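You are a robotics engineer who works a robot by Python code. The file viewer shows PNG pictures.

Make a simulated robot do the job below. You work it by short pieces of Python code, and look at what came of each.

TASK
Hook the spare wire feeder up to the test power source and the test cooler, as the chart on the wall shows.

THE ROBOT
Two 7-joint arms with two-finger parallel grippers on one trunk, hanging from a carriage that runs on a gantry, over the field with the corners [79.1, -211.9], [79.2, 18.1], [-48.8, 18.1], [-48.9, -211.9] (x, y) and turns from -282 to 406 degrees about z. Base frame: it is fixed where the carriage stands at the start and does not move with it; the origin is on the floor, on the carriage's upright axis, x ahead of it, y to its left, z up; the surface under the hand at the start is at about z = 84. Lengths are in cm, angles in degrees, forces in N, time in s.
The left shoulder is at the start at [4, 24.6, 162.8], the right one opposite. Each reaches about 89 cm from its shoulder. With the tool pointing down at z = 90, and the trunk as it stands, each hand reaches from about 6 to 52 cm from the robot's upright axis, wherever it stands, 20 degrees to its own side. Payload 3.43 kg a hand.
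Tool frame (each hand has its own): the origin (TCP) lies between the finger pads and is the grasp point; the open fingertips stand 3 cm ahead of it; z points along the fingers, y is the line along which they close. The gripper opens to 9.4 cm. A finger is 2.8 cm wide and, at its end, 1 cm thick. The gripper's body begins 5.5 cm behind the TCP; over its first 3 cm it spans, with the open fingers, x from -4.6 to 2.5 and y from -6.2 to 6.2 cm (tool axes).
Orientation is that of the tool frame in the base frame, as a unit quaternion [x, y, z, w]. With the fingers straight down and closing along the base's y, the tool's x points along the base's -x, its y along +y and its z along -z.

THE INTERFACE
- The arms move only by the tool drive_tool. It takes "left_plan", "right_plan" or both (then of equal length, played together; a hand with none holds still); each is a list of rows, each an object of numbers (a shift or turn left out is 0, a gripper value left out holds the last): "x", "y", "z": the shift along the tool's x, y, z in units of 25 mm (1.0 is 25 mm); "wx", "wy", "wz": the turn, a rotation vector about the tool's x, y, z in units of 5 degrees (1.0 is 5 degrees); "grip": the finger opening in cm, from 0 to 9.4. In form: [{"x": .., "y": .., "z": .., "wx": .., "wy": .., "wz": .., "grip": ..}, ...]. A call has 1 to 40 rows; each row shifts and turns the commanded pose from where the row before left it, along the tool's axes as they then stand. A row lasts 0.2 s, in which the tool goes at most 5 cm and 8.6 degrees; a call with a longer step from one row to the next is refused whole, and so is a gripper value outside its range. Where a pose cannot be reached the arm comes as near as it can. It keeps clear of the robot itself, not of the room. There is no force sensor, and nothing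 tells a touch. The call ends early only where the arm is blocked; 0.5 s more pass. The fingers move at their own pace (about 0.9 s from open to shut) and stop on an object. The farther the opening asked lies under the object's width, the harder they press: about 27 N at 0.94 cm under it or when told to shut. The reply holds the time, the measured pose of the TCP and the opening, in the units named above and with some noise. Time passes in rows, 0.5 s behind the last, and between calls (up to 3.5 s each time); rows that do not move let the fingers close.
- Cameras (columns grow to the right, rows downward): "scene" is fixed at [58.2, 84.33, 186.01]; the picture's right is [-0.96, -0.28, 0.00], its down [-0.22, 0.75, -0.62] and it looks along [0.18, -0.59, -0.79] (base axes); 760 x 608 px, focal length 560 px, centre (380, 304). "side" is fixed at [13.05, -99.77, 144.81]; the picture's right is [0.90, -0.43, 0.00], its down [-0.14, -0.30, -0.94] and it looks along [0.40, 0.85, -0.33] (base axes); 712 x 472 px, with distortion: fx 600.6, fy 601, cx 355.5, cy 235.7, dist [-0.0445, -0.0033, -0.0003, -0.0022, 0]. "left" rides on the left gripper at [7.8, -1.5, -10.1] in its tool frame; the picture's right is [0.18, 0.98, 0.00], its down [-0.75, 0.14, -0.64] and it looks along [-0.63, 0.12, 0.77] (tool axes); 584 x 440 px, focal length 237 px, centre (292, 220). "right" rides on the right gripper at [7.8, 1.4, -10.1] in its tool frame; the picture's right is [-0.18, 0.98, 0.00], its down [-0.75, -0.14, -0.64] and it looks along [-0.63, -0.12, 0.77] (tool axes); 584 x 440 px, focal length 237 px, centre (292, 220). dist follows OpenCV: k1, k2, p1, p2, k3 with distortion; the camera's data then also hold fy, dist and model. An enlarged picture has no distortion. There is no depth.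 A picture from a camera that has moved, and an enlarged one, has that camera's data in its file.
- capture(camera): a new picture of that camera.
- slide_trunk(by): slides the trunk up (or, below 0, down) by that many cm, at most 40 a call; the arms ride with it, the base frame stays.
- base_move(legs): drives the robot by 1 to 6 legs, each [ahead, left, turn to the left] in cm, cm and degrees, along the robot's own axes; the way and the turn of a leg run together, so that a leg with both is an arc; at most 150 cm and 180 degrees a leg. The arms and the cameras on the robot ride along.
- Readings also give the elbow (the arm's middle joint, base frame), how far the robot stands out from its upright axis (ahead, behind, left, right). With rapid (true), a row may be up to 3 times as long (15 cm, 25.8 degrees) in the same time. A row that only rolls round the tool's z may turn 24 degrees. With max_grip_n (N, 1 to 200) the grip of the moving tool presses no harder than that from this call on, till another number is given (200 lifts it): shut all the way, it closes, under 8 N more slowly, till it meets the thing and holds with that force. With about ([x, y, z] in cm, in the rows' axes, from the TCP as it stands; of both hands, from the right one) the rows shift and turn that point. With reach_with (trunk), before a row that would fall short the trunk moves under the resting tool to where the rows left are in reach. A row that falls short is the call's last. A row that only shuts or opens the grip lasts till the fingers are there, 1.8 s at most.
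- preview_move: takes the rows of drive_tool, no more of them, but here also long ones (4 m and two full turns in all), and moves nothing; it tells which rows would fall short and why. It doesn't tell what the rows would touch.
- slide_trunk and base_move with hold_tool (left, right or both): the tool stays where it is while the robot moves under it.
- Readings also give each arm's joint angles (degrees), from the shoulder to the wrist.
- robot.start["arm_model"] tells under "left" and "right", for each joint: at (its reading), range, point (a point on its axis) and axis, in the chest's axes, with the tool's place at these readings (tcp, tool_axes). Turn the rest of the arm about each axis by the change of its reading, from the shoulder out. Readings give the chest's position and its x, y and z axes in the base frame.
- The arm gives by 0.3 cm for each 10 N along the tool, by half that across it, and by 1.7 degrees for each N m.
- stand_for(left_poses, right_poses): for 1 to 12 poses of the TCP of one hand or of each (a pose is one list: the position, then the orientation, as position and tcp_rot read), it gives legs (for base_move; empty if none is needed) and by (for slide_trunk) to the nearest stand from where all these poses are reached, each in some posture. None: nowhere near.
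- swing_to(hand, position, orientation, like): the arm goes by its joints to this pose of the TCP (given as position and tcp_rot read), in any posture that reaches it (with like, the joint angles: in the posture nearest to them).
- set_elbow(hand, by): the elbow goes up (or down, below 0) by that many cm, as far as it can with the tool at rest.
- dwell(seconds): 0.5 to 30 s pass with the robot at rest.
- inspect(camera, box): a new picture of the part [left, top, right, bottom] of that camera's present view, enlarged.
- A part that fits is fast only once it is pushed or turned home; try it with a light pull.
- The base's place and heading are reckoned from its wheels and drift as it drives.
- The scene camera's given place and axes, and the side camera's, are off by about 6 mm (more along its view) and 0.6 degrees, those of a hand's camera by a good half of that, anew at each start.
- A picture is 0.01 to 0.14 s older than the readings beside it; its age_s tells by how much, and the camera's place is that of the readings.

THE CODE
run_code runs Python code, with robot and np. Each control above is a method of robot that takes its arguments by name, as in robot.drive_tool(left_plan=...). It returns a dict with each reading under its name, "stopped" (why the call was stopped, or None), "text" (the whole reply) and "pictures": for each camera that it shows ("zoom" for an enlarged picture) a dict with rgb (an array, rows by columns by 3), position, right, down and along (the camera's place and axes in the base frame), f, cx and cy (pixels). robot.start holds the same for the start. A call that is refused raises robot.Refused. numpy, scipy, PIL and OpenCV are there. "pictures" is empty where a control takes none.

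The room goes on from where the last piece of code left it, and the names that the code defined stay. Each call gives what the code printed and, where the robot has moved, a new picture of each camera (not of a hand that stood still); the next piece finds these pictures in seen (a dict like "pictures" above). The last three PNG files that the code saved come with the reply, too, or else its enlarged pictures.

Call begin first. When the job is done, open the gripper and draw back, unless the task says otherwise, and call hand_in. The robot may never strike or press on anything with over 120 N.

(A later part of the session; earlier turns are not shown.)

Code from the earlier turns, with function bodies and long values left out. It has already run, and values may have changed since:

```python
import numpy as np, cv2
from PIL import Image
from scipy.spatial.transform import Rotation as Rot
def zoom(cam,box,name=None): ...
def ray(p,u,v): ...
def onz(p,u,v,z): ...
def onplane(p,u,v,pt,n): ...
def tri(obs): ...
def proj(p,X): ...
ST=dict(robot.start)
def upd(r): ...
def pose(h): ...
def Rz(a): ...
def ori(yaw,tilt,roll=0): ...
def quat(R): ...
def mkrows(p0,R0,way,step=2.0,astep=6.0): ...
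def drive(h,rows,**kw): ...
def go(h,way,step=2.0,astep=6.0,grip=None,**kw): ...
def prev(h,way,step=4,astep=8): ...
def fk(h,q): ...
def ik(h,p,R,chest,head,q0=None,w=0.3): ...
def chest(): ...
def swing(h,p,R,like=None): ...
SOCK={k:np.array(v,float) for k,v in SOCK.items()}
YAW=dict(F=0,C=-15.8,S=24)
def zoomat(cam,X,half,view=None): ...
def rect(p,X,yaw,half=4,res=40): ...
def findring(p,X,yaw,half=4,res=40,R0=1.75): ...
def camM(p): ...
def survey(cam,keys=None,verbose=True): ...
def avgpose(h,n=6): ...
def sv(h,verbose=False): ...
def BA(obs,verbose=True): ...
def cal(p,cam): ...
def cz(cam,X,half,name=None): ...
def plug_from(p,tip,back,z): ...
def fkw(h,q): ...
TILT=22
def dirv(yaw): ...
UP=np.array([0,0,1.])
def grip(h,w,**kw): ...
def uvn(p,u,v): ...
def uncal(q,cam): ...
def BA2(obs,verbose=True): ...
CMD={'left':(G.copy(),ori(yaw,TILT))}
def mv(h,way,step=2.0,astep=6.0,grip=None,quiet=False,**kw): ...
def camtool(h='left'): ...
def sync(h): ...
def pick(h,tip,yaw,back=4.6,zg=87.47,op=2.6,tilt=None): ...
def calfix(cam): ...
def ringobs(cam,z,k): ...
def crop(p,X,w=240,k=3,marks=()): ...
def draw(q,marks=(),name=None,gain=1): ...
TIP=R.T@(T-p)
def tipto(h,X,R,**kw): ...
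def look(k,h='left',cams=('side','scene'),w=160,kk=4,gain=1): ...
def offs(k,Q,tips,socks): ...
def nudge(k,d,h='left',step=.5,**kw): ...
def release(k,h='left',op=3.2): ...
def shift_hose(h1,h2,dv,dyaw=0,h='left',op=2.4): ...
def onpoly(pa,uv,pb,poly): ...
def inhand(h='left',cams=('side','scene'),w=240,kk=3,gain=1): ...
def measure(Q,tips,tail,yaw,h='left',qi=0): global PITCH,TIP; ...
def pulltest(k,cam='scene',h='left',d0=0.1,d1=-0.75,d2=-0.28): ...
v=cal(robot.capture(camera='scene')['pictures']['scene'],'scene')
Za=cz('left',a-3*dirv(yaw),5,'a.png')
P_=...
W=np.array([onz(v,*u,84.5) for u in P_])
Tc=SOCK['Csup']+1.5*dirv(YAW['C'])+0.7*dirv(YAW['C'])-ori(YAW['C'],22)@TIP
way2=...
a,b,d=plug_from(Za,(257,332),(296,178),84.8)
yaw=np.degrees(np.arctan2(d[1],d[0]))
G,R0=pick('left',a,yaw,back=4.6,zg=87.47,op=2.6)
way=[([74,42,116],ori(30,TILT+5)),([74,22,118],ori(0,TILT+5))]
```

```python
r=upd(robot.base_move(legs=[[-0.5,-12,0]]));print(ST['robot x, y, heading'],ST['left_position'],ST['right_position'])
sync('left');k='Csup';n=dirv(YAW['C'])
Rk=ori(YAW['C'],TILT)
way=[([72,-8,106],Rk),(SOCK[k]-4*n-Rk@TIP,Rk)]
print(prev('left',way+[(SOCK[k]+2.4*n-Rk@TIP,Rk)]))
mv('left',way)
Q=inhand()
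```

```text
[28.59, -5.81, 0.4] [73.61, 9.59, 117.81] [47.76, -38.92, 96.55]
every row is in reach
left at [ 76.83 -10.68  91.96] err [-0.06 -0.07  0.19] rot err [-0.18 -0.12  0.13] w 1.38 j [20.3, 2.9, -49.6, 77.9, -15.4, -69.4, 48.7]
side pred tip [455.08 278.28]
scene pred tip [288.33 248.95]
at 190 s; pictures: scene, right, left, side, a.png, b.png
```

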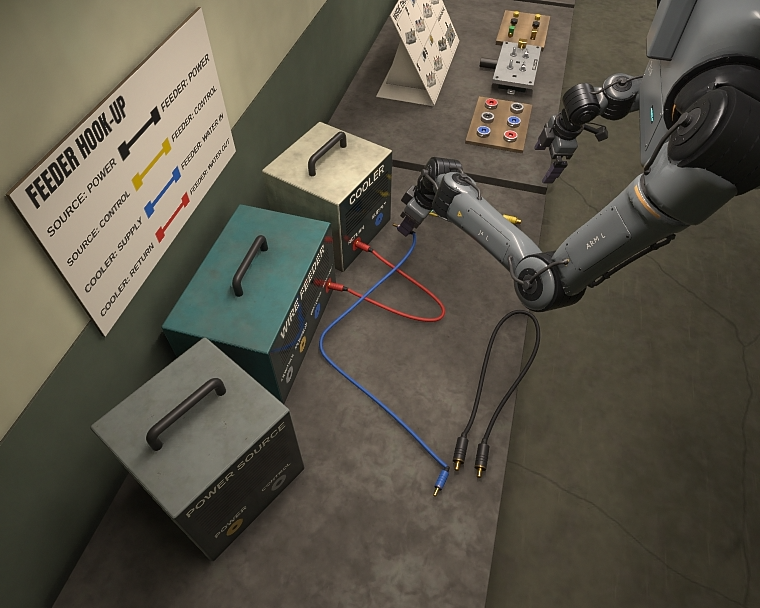

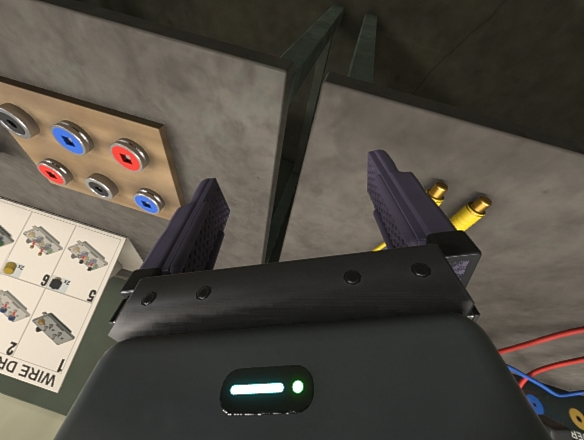

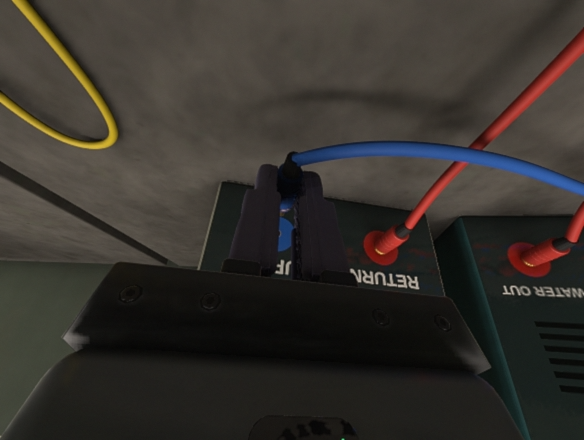

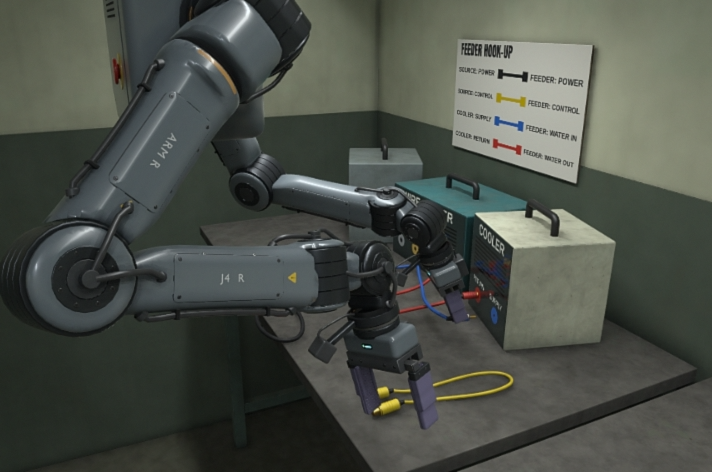

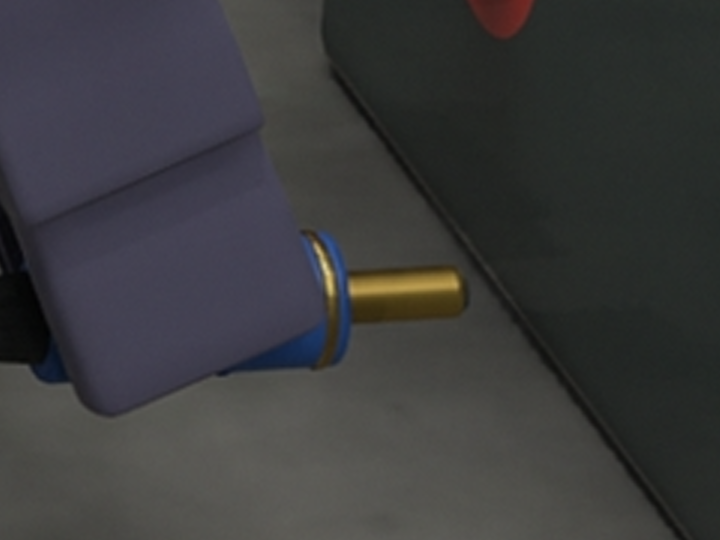

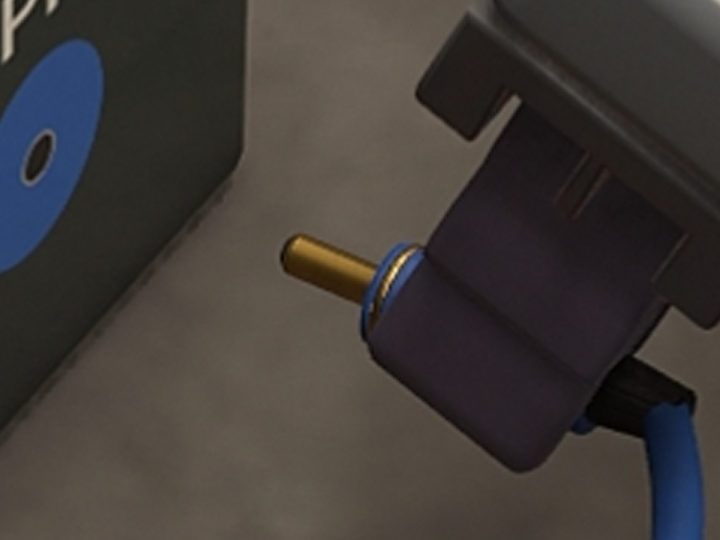

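```python
measure(Q,[(466,291),(286,251)],(20,317),YAW['C'])
sync('left');Rk=ori(YAW[k[0]],PITCH)
tipto('left',SOCK[k]-0.5*dirv(YAW[k[0]]),Rk,step=1)
Q=look(k,cams=('side','scene'))
Zb=cz('scene',[80,12,86],10,'c.png')
```

```text
TIP [-3.22 -0.04  4.43] [0.02 0.02] rel [ 4.66 -0.03 -2.88] len 5.199996078256672 level at tilt 22.918816932636048
left at [ 80.11 -11.46  91.74] err [-0.02  0.05 -0.09] rot err [ 0.39  0.47 -0.39] w 1.38 j [24.5, -0.4, -48.3, 69.8, -15.7, -66.4, 46.8]
tip rel socket [-0.57 -0.08 -0.06]
side pred tip [370.92 247.12] pred sock [432.55 232.45]
scene pred tip [289.59 223.34] pred sock [238.5  202.94]
at 191 s; pictures: scene, left, side, a.png, b.png, c.png
```

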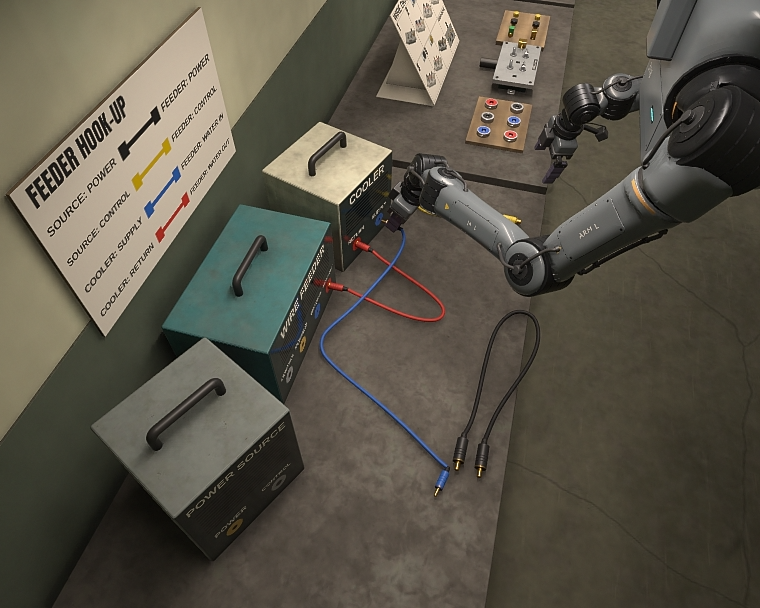

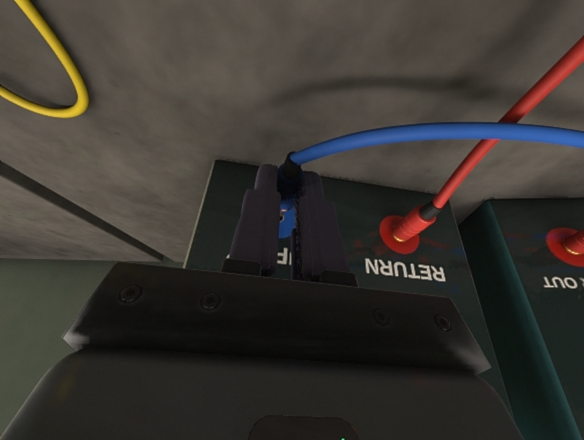

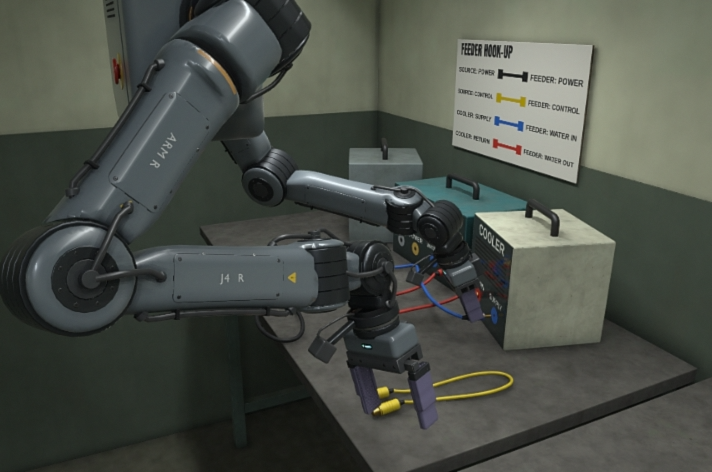

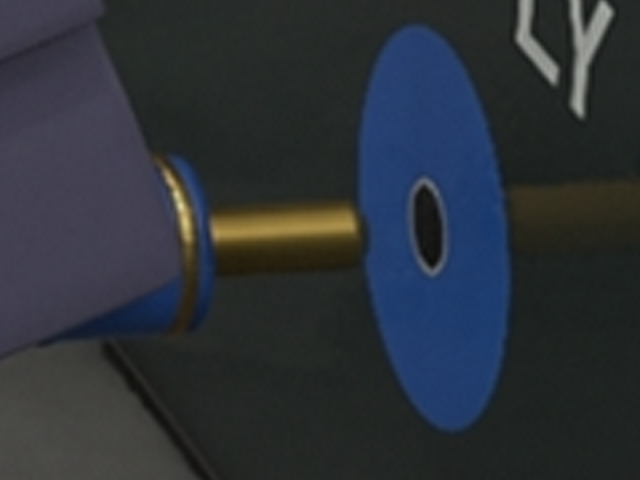

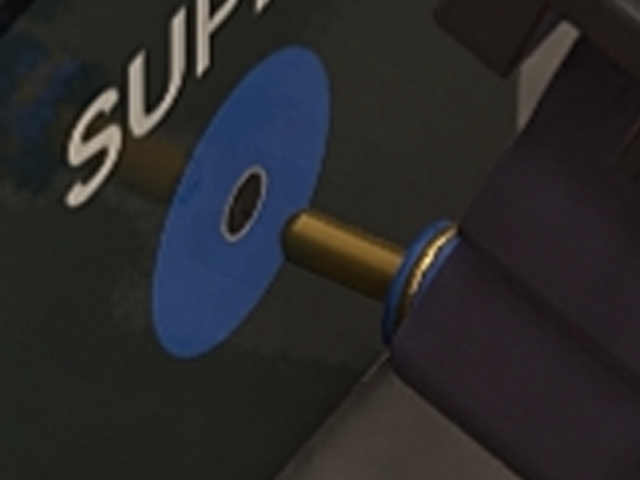

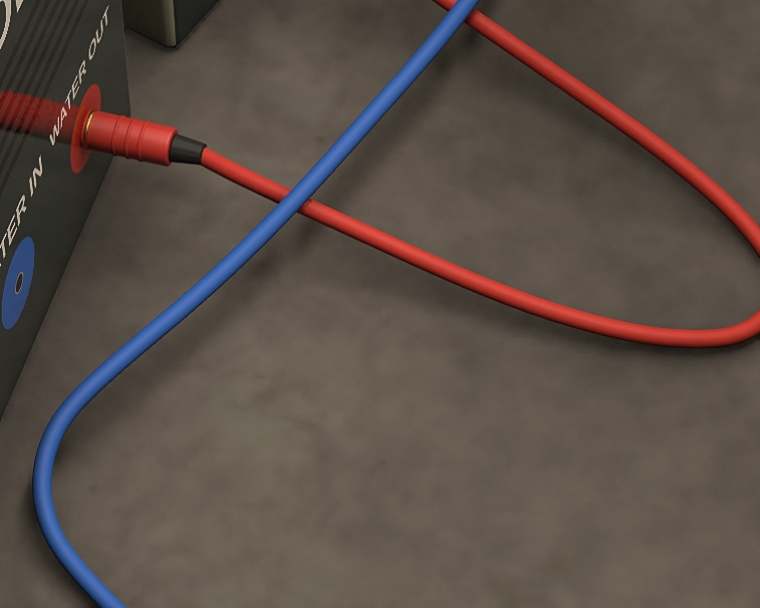

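```python
o=offs(k,Q,[(364,235),(290,233)],[(428,227),(244,204)])
nudge(k,[0.2,-o[1],-o[2]])
nudge(k,[-o[0]-0.2+0.6,0,0],step=.25)
Q=look(k,cams=('side','scene'))
```

```text
tip-socket (along,left,up) [-0.57  0.03 -0.06] [0.04 0.04] [0.02 0.02] sock vs model [-0.05  0.02  0.04]
tip rel model [-0.41 -0.2   0.01] cmd [-0.3  -0.03  0.06] rot [ 0.26  0.49 -0.22] w 1.38
tip rel model [ 0.16 -0.1  -0.17] cmd [ 0.67 -0.03  0.06] rot [ 0.44  0.68 -0.51] w 1.38
tip rel socket [ 0.16 -0.1  -0.17]
side pred tip [452.95 254.35] pred sock [432.55 232.45]
scene pred tip [231.14 202.95] pred sock [238.5  202.94]
at 193 s; pictures: scene, left, side, a.png, b.png
```

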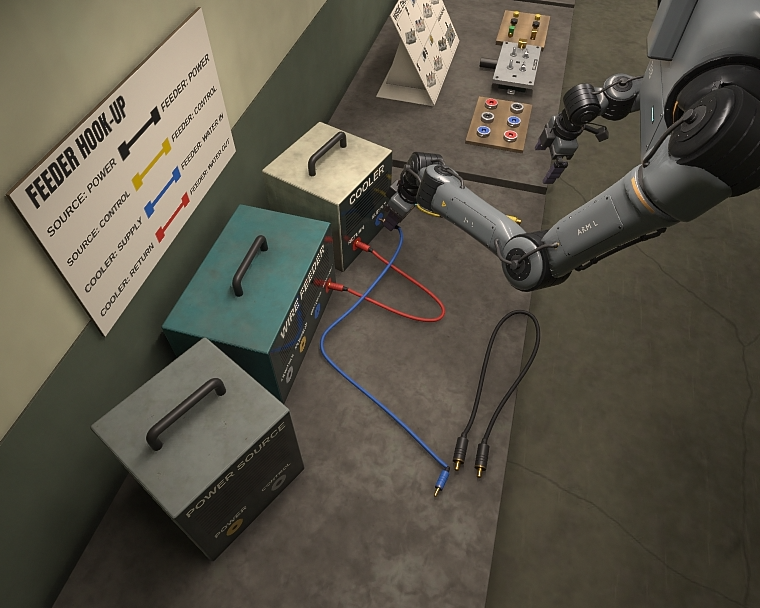

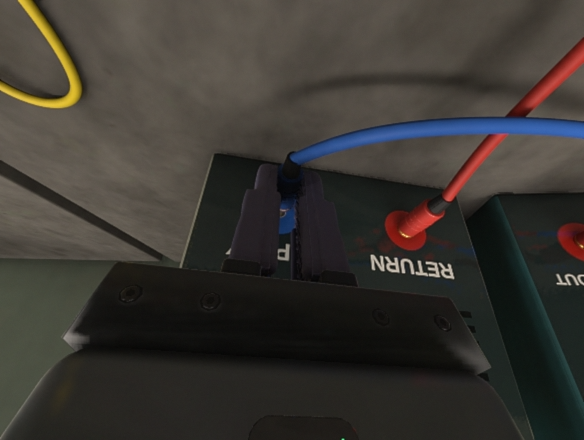

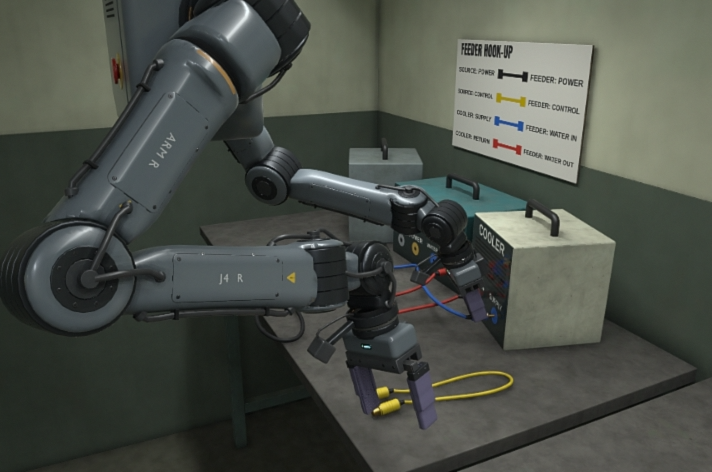

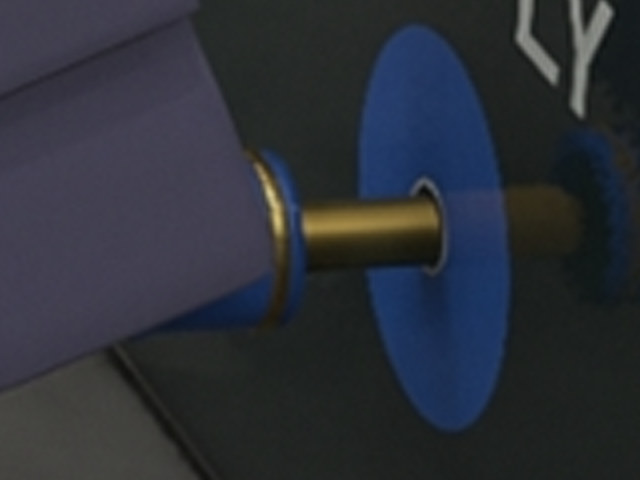

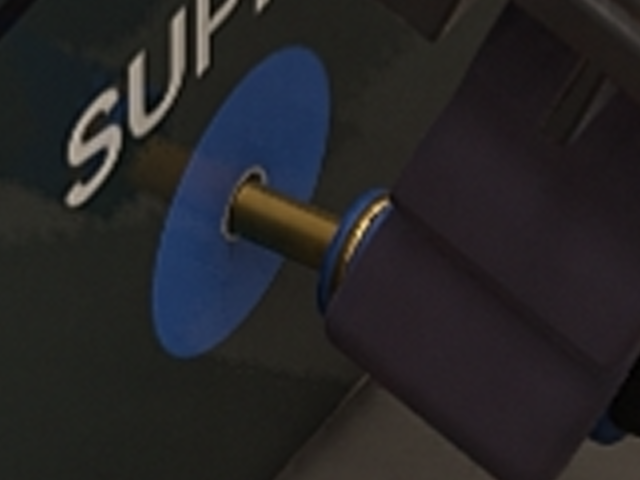

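```python
nudge(k,[0,0.0,0.1])
nudge(k,[0.2,0.0,0])
Q=look(k,cams=('side','scene'))
```

```text
tip rel model [ 0.54 -0.06 -0.12] cmd [ 0.67 -0.03  0.16] rot [ 0.26  0.53 -0.39] w 1.38
tip rel model [ 0.67 -0.11 -0.05] cmd [ 0.87 -0.03  0.16] rot [ 0.39  0.53 -0.35] w 1.38
tip rel socket [ 0.67 -0.11 -0.05]
side pred tip [511.59 239.02] pred sock [432.55 232.45]
scene pred tip [190.35 175.76] pred sock [238.5  202.94]
at 194 s; pictures: scene, left, side, a.png, b.png
```

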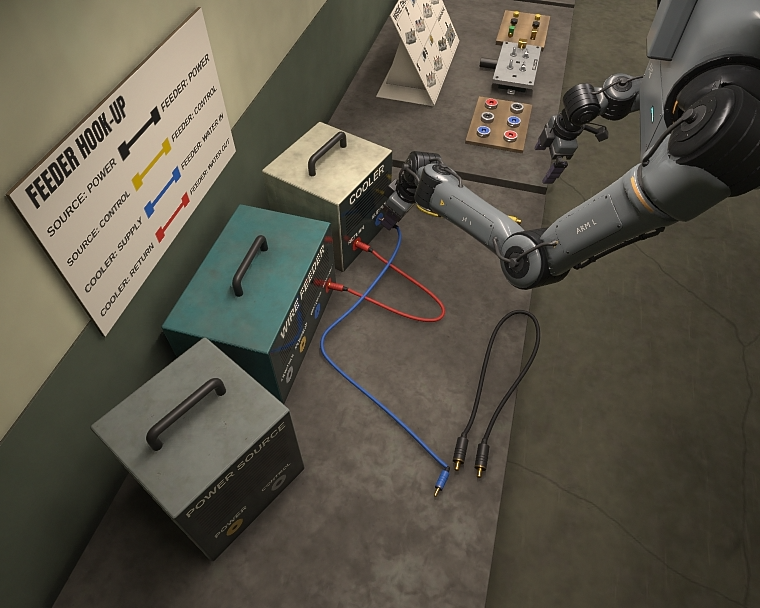

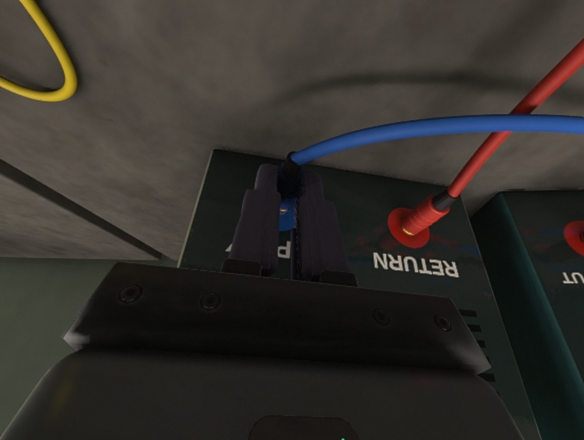

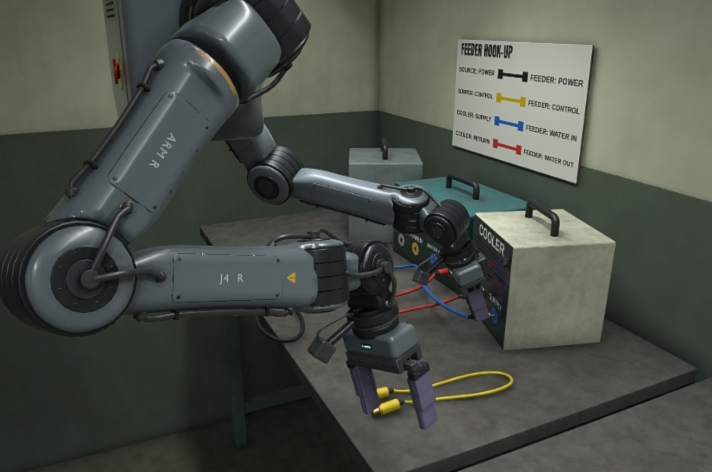

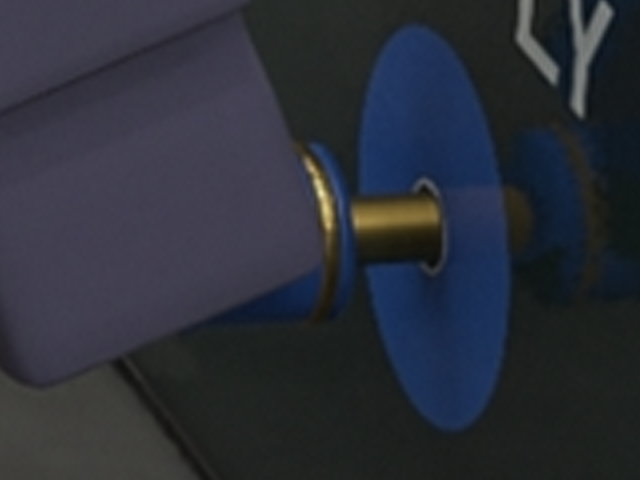

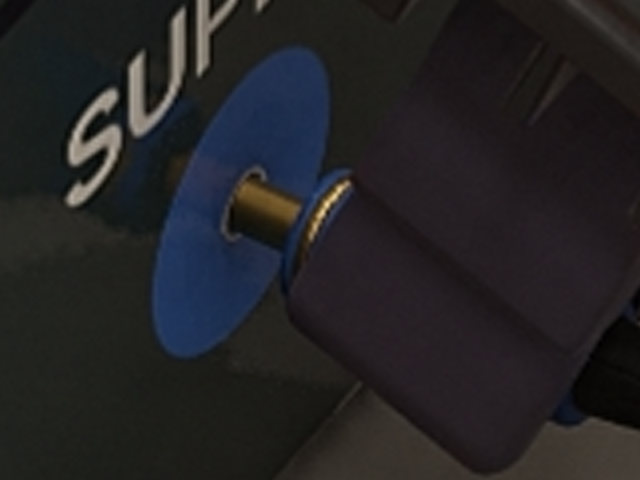

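```python
nudge(k,[0.7,0,0],step=.25)
nudge(k,[0.4,0,0],step=.15)
nudge(k,[0.3,0,0],step=.15)
Q=look(k,cams=('side','scene'))
```

```text
tip rel model [ 1.13 -0.08 -0.19] cmd [ 1.57 -0.03  0.16] rot [ 0.44  0.9  -0.45] w 1.38
tip rel model [ 1.16 -0.01 -0.07] cmd [ 1.97 -0.03  0.16] rot [ 0.58  1.07 -0.34] w 1.37
tip rel model [ 1.6   0.   -0.28] cmd [ 2.27 -0.03  0.16] rot [ 0.73  1.15 -0.31] w 1.37
tip rel socket [ 1.6   0.   -0.28]
side pred tip [609.73 249.38] pred sock [432.55 232.45]
scene pred tip [108.56 163.39] pred sock [238.5  202.94]
at 196 s; pictures: scene, left, side, a.png, b.png
```

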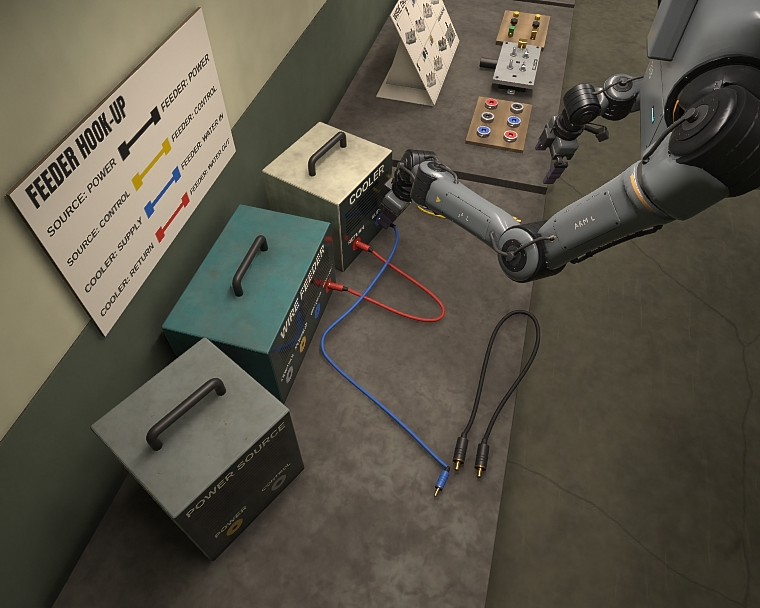

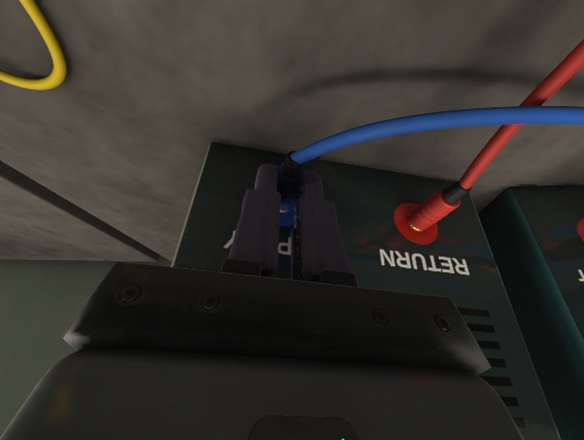

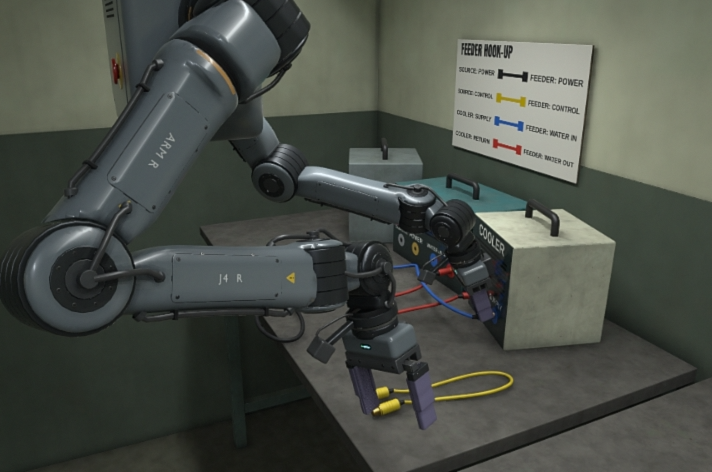

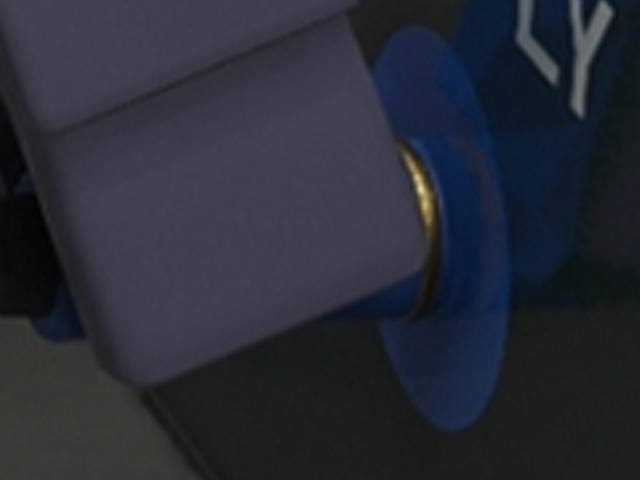

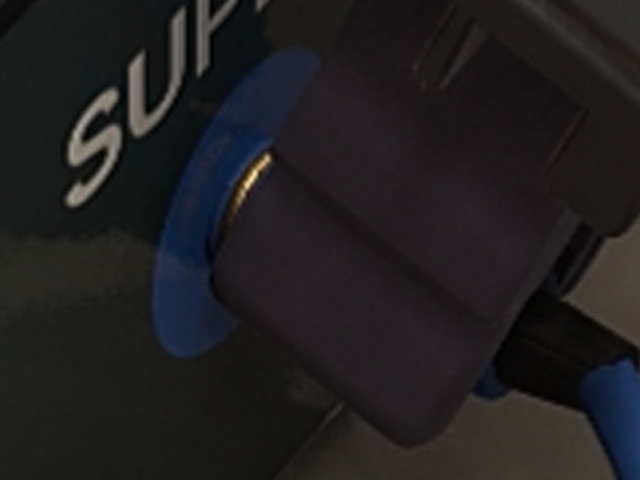

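```python
pulltest(k,'side')
grip('left',3.2);p,R=CMD['left'];mv('left',[(p-0.3*n+3*UP,R),(p-6*n+11*UP,R)],step=1.5)
r=upd(robot.base_move(legs=[[0,12,0]]));print(ST['robot x, y, heading'],ST['left_position'],ST['right_position'])
sync('left')
v=cal(robot.capture(camera='scene')['pictures']['scene'],'scene')
a,b,d=plug_from(v,(436,494),(445,472),84.8)
yaw=np.degrees(np.arctan2(d[1],d[0]))
G=a-4.6*dirv(yaw);G[2]=92.5
way=[([68,25,100],ori(40,TILT)),(G,ori(yaw,TILT))];print(prev('left',way+[(G-5*UP,ori(yaw,TILT))]))
```

```text
tip rel model [ 1.63  0.   -0.28] cmd [ 2.37 -0.03  0.16] rot [ 0.72  1.12 -0.33] w 1.37
tip rel model [ 1.63 -0.04 -0.26] cmd [ 1.62 -0.03  0.16] rot [ 0.34  0.67 -0.21] w 1.37
tip rel model [ 1.62 -0.08 -0.02] cmd [ 1.34 -0.03  0.16] rot [ 0.    0.16 -0.16] w 1.37
tip rel model [ 1.57  0.03 -0.12] cmd [ 1.62 -0.03  0.16] rot [ 0.07  0.21 -0.28] w 1.37
width 3.19
left at [ 76.48 -10.35 102.8 ] err [ 0.08  0.07 -0.19] rot err [ 0.09  0.29 -0.2 ] w 3.19 j [16.5, -0.8, -38.9, 94.5, -22.5, -86.5, 44.9]
[28.32, 6.03, 0.3] [76.38, 1.63, 102.93] [47.75, -26.85, 96.43]
tip [56.69 48.55 84.8 ] back [55.95 44.06 84.8 ] len 4.551680218706552 yaw 80.64707353608522
every row is in reach
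at 204 s; pictures: scene, right, left, side, a.png
```

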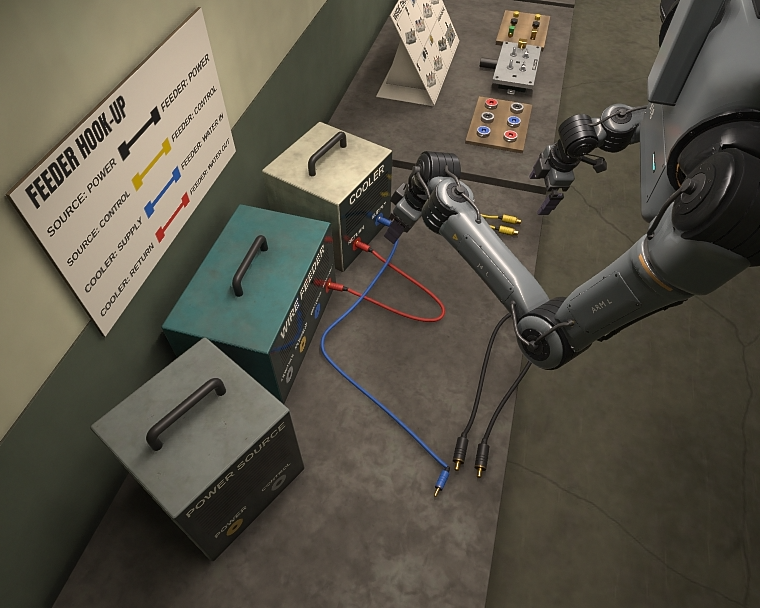

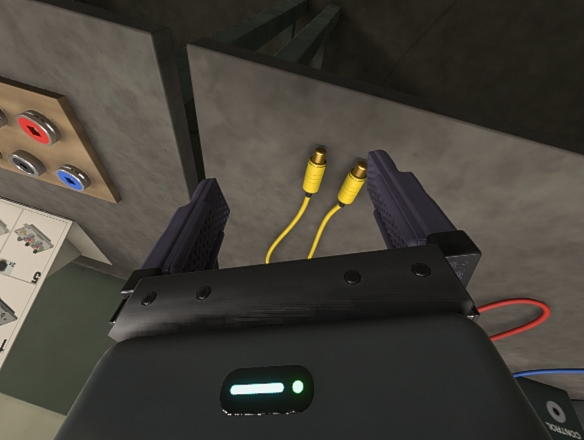

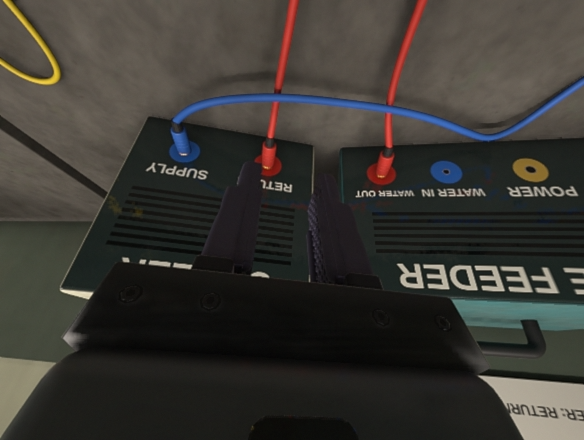

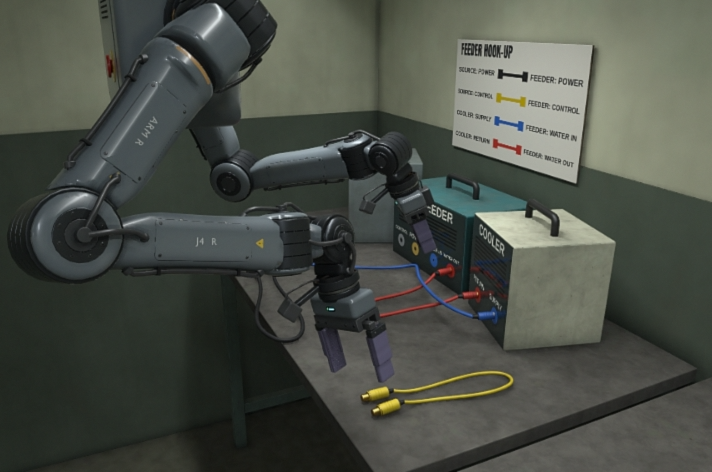

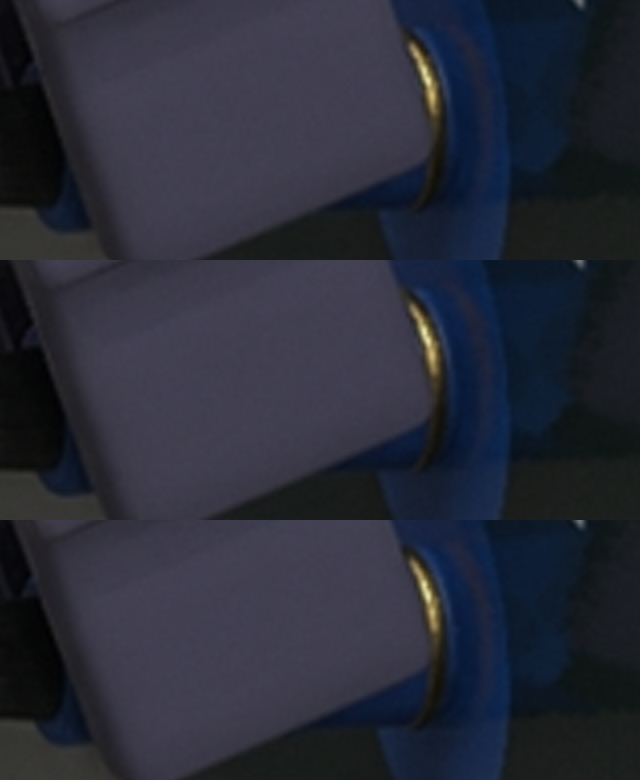

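```python
mv('left',way,grip=2.6)
Za=cz('left',a-3*dirv(yaw),5,'a.png')
```

```text
left at [55.84 44.13 92.51] err [-0.1   0.12  0.01] rot err [ 0.27  0.02 -0.23] w 2.59 j [-27.9, 31.5, -13.0, 117.3, 21.5, -87.0, 85.1]
at 209 s; pictures: scene, left, side, a.png
```

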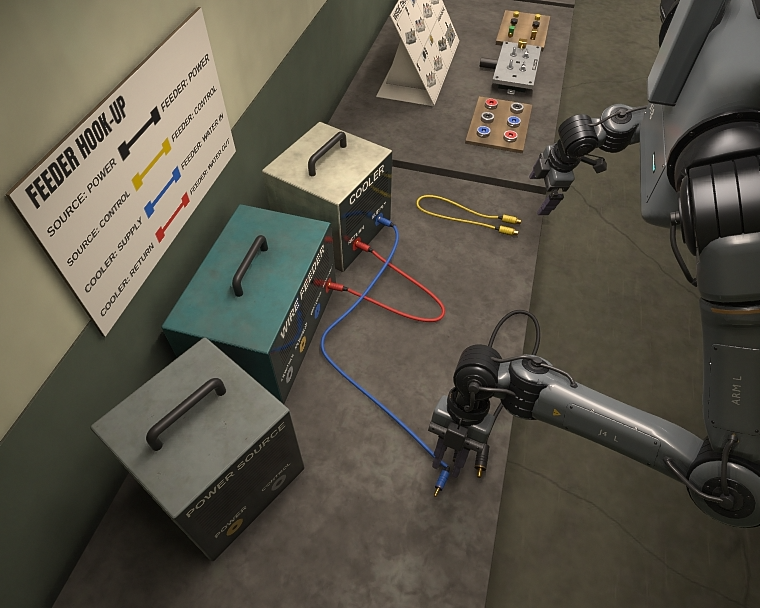

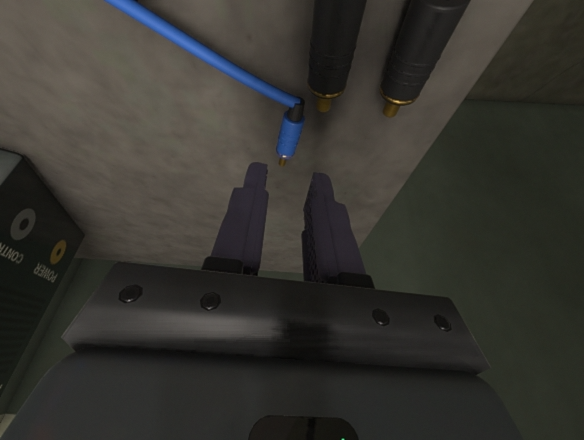

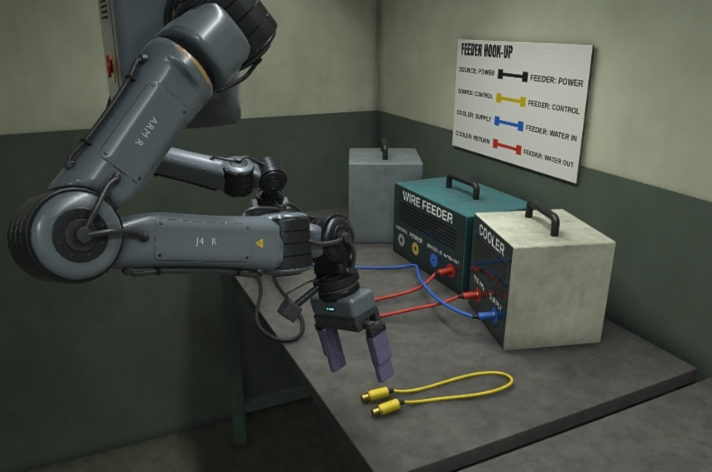

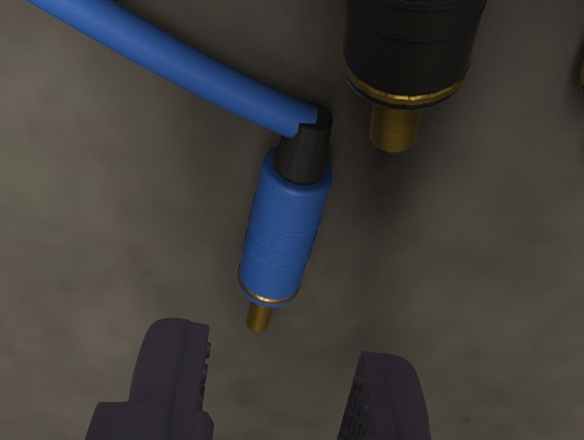

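```python
a,b,d=plug_from(Za,(258,325),(302,172),84.8);yaw=np.degrees(np.arctan2(d[1],d[0]))
G,R0=pick('left',a,yaw,back=4.65,zg=87.47,op=2.6)
way=[(G+[0.5,0,4],R0),([60,43,104],ori(50,TILT+5)),([62,40,118],ori(20,TILT+10))]
print(prev('left',way));mv('left',way,step=1.5)
```

```text
tip [56.74 48.75 84.8 ] back [55.72 44.03 84.8 ] len 4.823435016482727 yaw 77.7666007599895
left at [55.87 43.95 87.66] err [ 0.12 -0.25  0.19] rot err [ 0.04 -0.15 -0.2 ] w 2.59 j [-26.8, 29.1, -14.1, 109.0, 17.5, -78.9, 86.4]
  cam [55.82 44.1  87.64] aim [55.75 44.2  87.47]
width 1.38
left hand would fall short: row 8, 9 (row 8: joint 4 at its end (1 is at the shoulder); short by 3.7 cm and 8.0 degrees; the last pose is in reach with the trunk moved by 10.0 cm; with reach_with the robot looks for a place from which the rows are in reach)
left at [ 61.02  41.3  111.28] err [-0.98  1.3  -6.72] rot err [-1.47  2.06 14.67] w 1.38 j [-23.3, 48.2, -17.8, 143.9, 50.4, -94.4, 27.8]
at 217 s; pictures: scene, left, side
```

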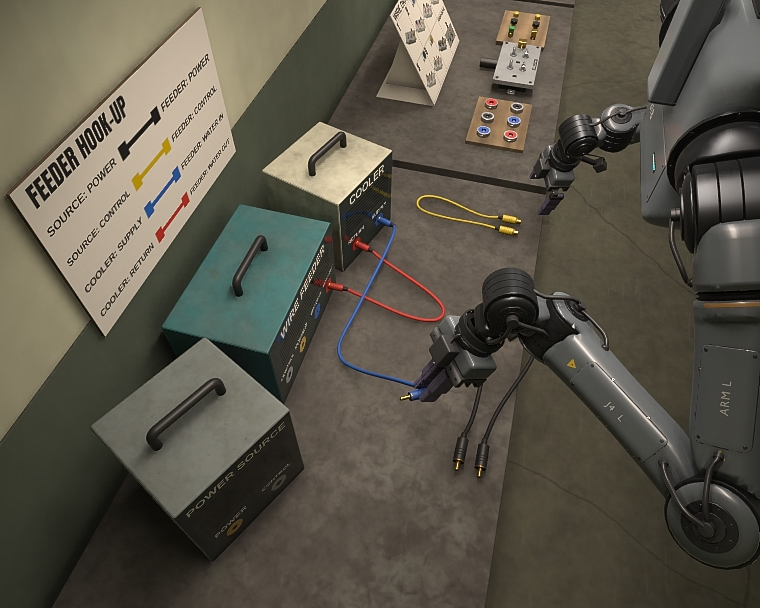

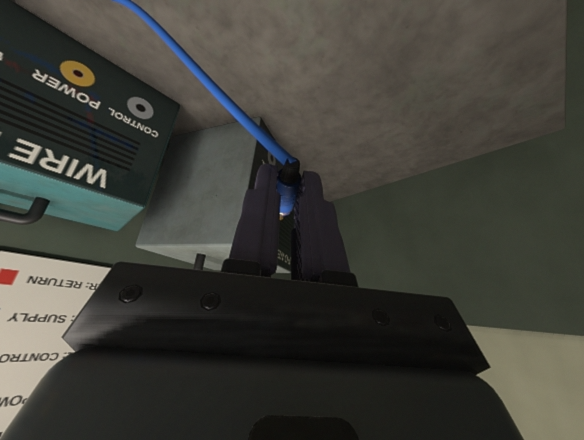

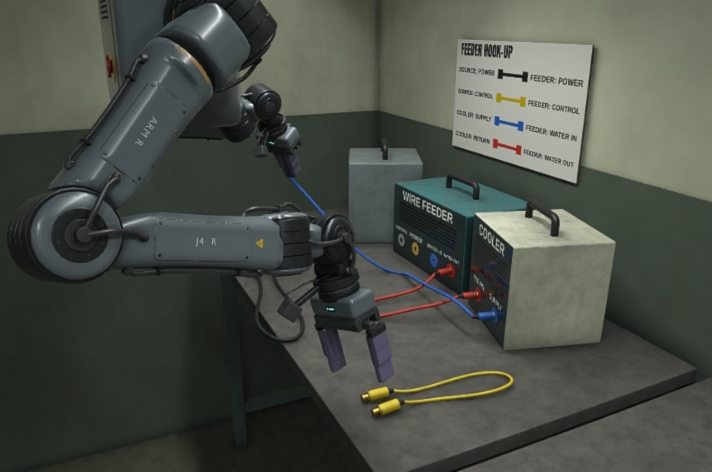

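```python
sync('left')
def mv(h,way,step=2.0,astep=6.0,grip=None,quiet=False,check=None,**kw):
    p,R=CMD[h];rows=mkrows(p,R,way,step,astep)
    L=np.linalg.norm(np.diff([p]+[w[0] for w in way],axis=0),axis=1).sum()
    if check or (check is None and (L>4 or len(rows)>8)):
        t=robot.preview_move(**{h+'_plan':mkrows(p,R,way,max(4,L/25),10)[:40]})['text']
        if 'every row is in reach' not in t: raise RuntimeError(t)
    if grip is not None: rows[0]['grip']=grip
    r=drive(h,rows,**kw)
    CMD[h]=(np.array(way[-1][0],float),way[-1][1])
    p,R=pose(h)
    if not quiet: print(h,'at',p,'err',p-way[-1][0],'rot err',np.degrees(Rot.from_matrix(R@way[-1][1].T).as_rotvec()),'w',ST[h+'_width'],'j',ST[h+'_joint angles'])
    if r.get('stopped') or np.linalg.norm(p-way[-1][0])>1.5: sync(h);raise RuntimeError(str(r['stopped'])+r['text'][-300:])
    return r
mv('left',[([64,35,110],ori(25,TILT+5))])
upd(robot.slide_trunk(by=15));sync('left');print(CMD['left'][0])
```

```text
left at [ 63.97  34.82 110.26] err [-0.03 -0.18  0.26] rot err [0.18 0.25 0.25] w 1.38 j [-10.4, 42.8, -28.2, 140.0, 39.2, -98.3, 30.7]
[ 64.03  34.81 125.24]
at 220 s; pictures: scene, right, left, side
```

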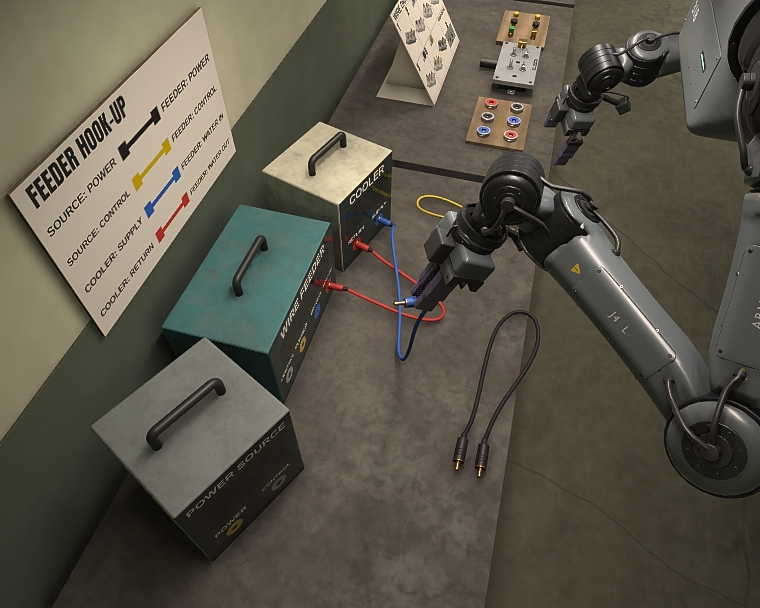

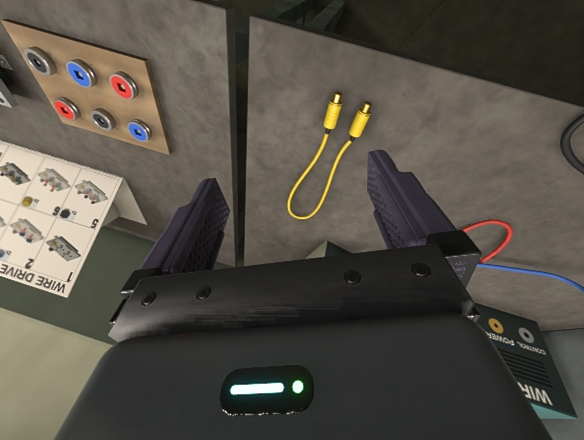

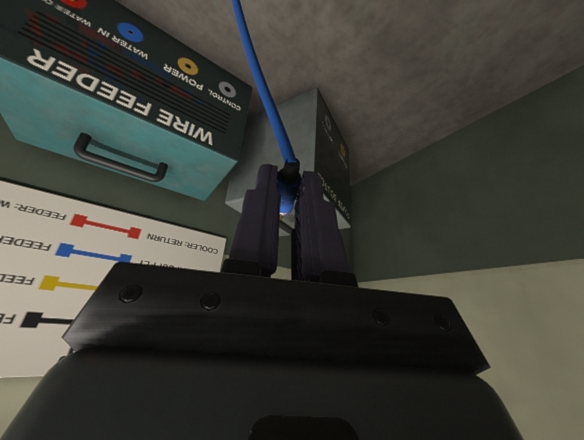

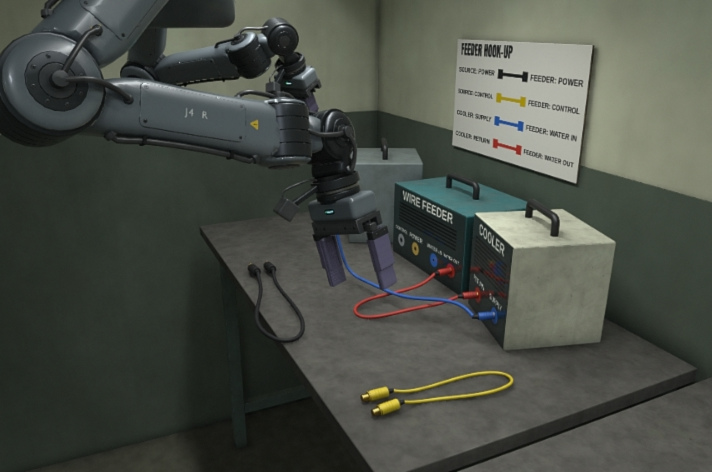

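```python
mv('left',[([61,29,119],ori(15,TILT+5)),([68,25,117],ori(5,TILT+5))],step=1.2)
im1=robot.capture(camera='scene')['pictures']['scene']['rgb'];im2=robot.capture(camera='side')['pictures']['side']['rgb']
Image.fromarray(im1).save('a.png');Image.fromarray(im2).save('b.png')
mv('left',[([78,24,114],ori(0,TILT+5))],step=1.2)
```

```text
left at [ 68.16  24.93 117.07] err [ 0.16 -0.07  0.07] rot err [-0.08 -0.21 -0.19] w 1.38 j [-9.9, 23.4, -30.4, 124.6, 24.7, -82.0, 17.2]
left at [ 78.15  23.85 114.01] err [ 0.15 -0.15  0.01] rot err [-0.    0.04 -0.47] w 1.38 j [-0.8, 5.5, -17.0, 105.0, 12.1, -76.5, 5.0]
at 227 s; pictures: scene, left, side, a.png, b.png
```

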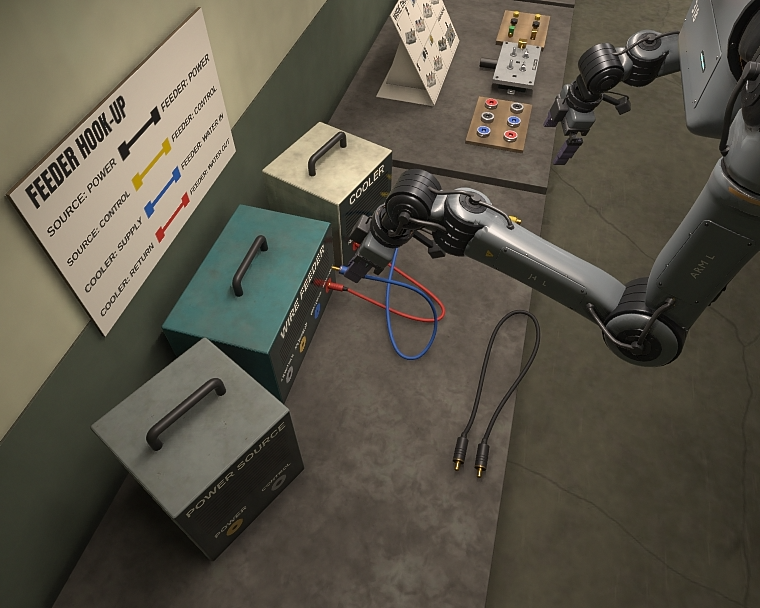

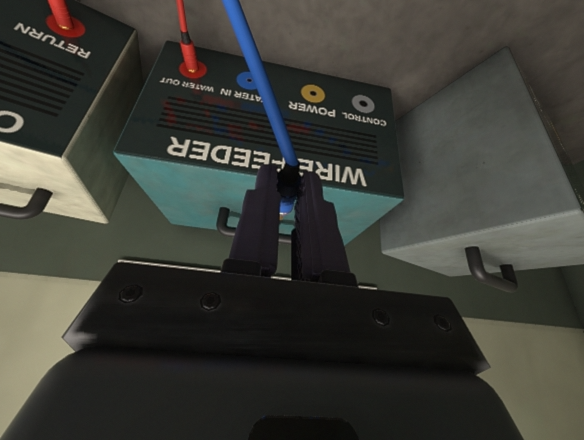

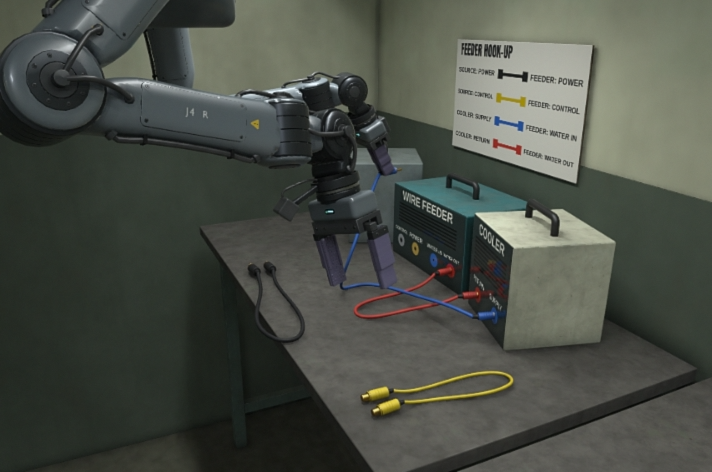

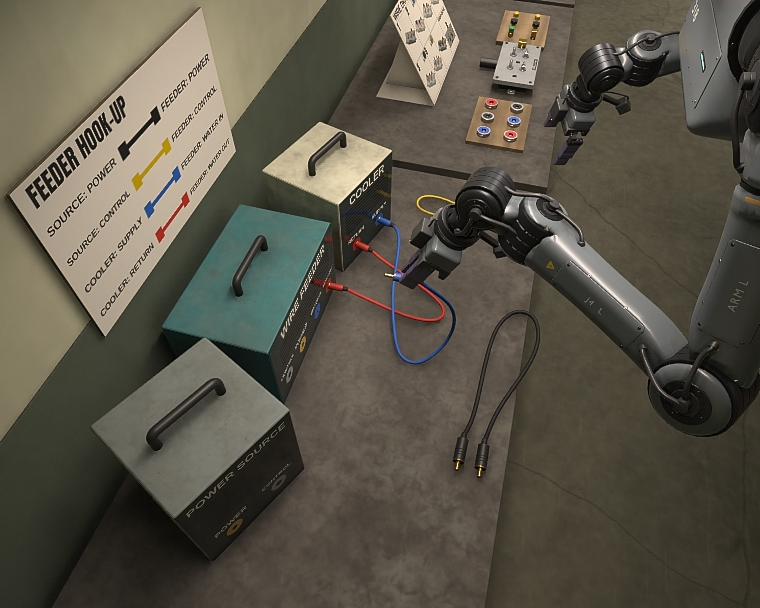

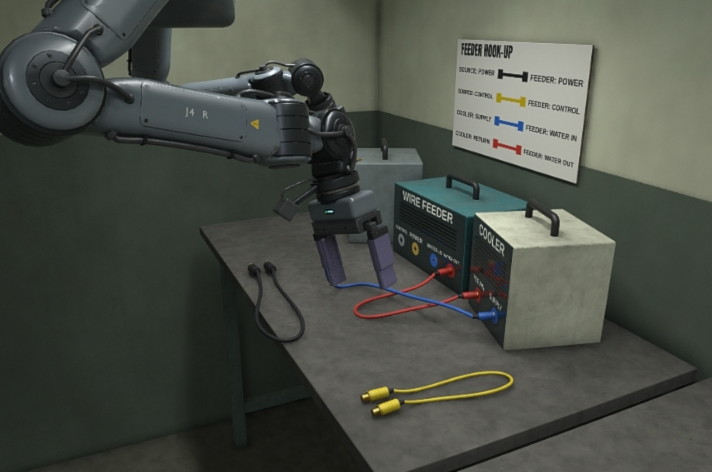

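```python
mv('left',[([80,38,112],ori(10,TILT+3)),([80,39,104],ori(15,TILT))],step=1.2)
upd(robot.slide_trunk(by=-8));sync('left')
```

```text
left at [ 80.11  38.86 104.04] err [ 0.11 -0.14  0.04] rot err [-0.25 -0.24 -0.3 ] w 1.38 j [3.5, 0.5, 7.6, 84.3, 5.3, -65.7, 1.5]
at 232 s; pictures: scene, right, left, side
```

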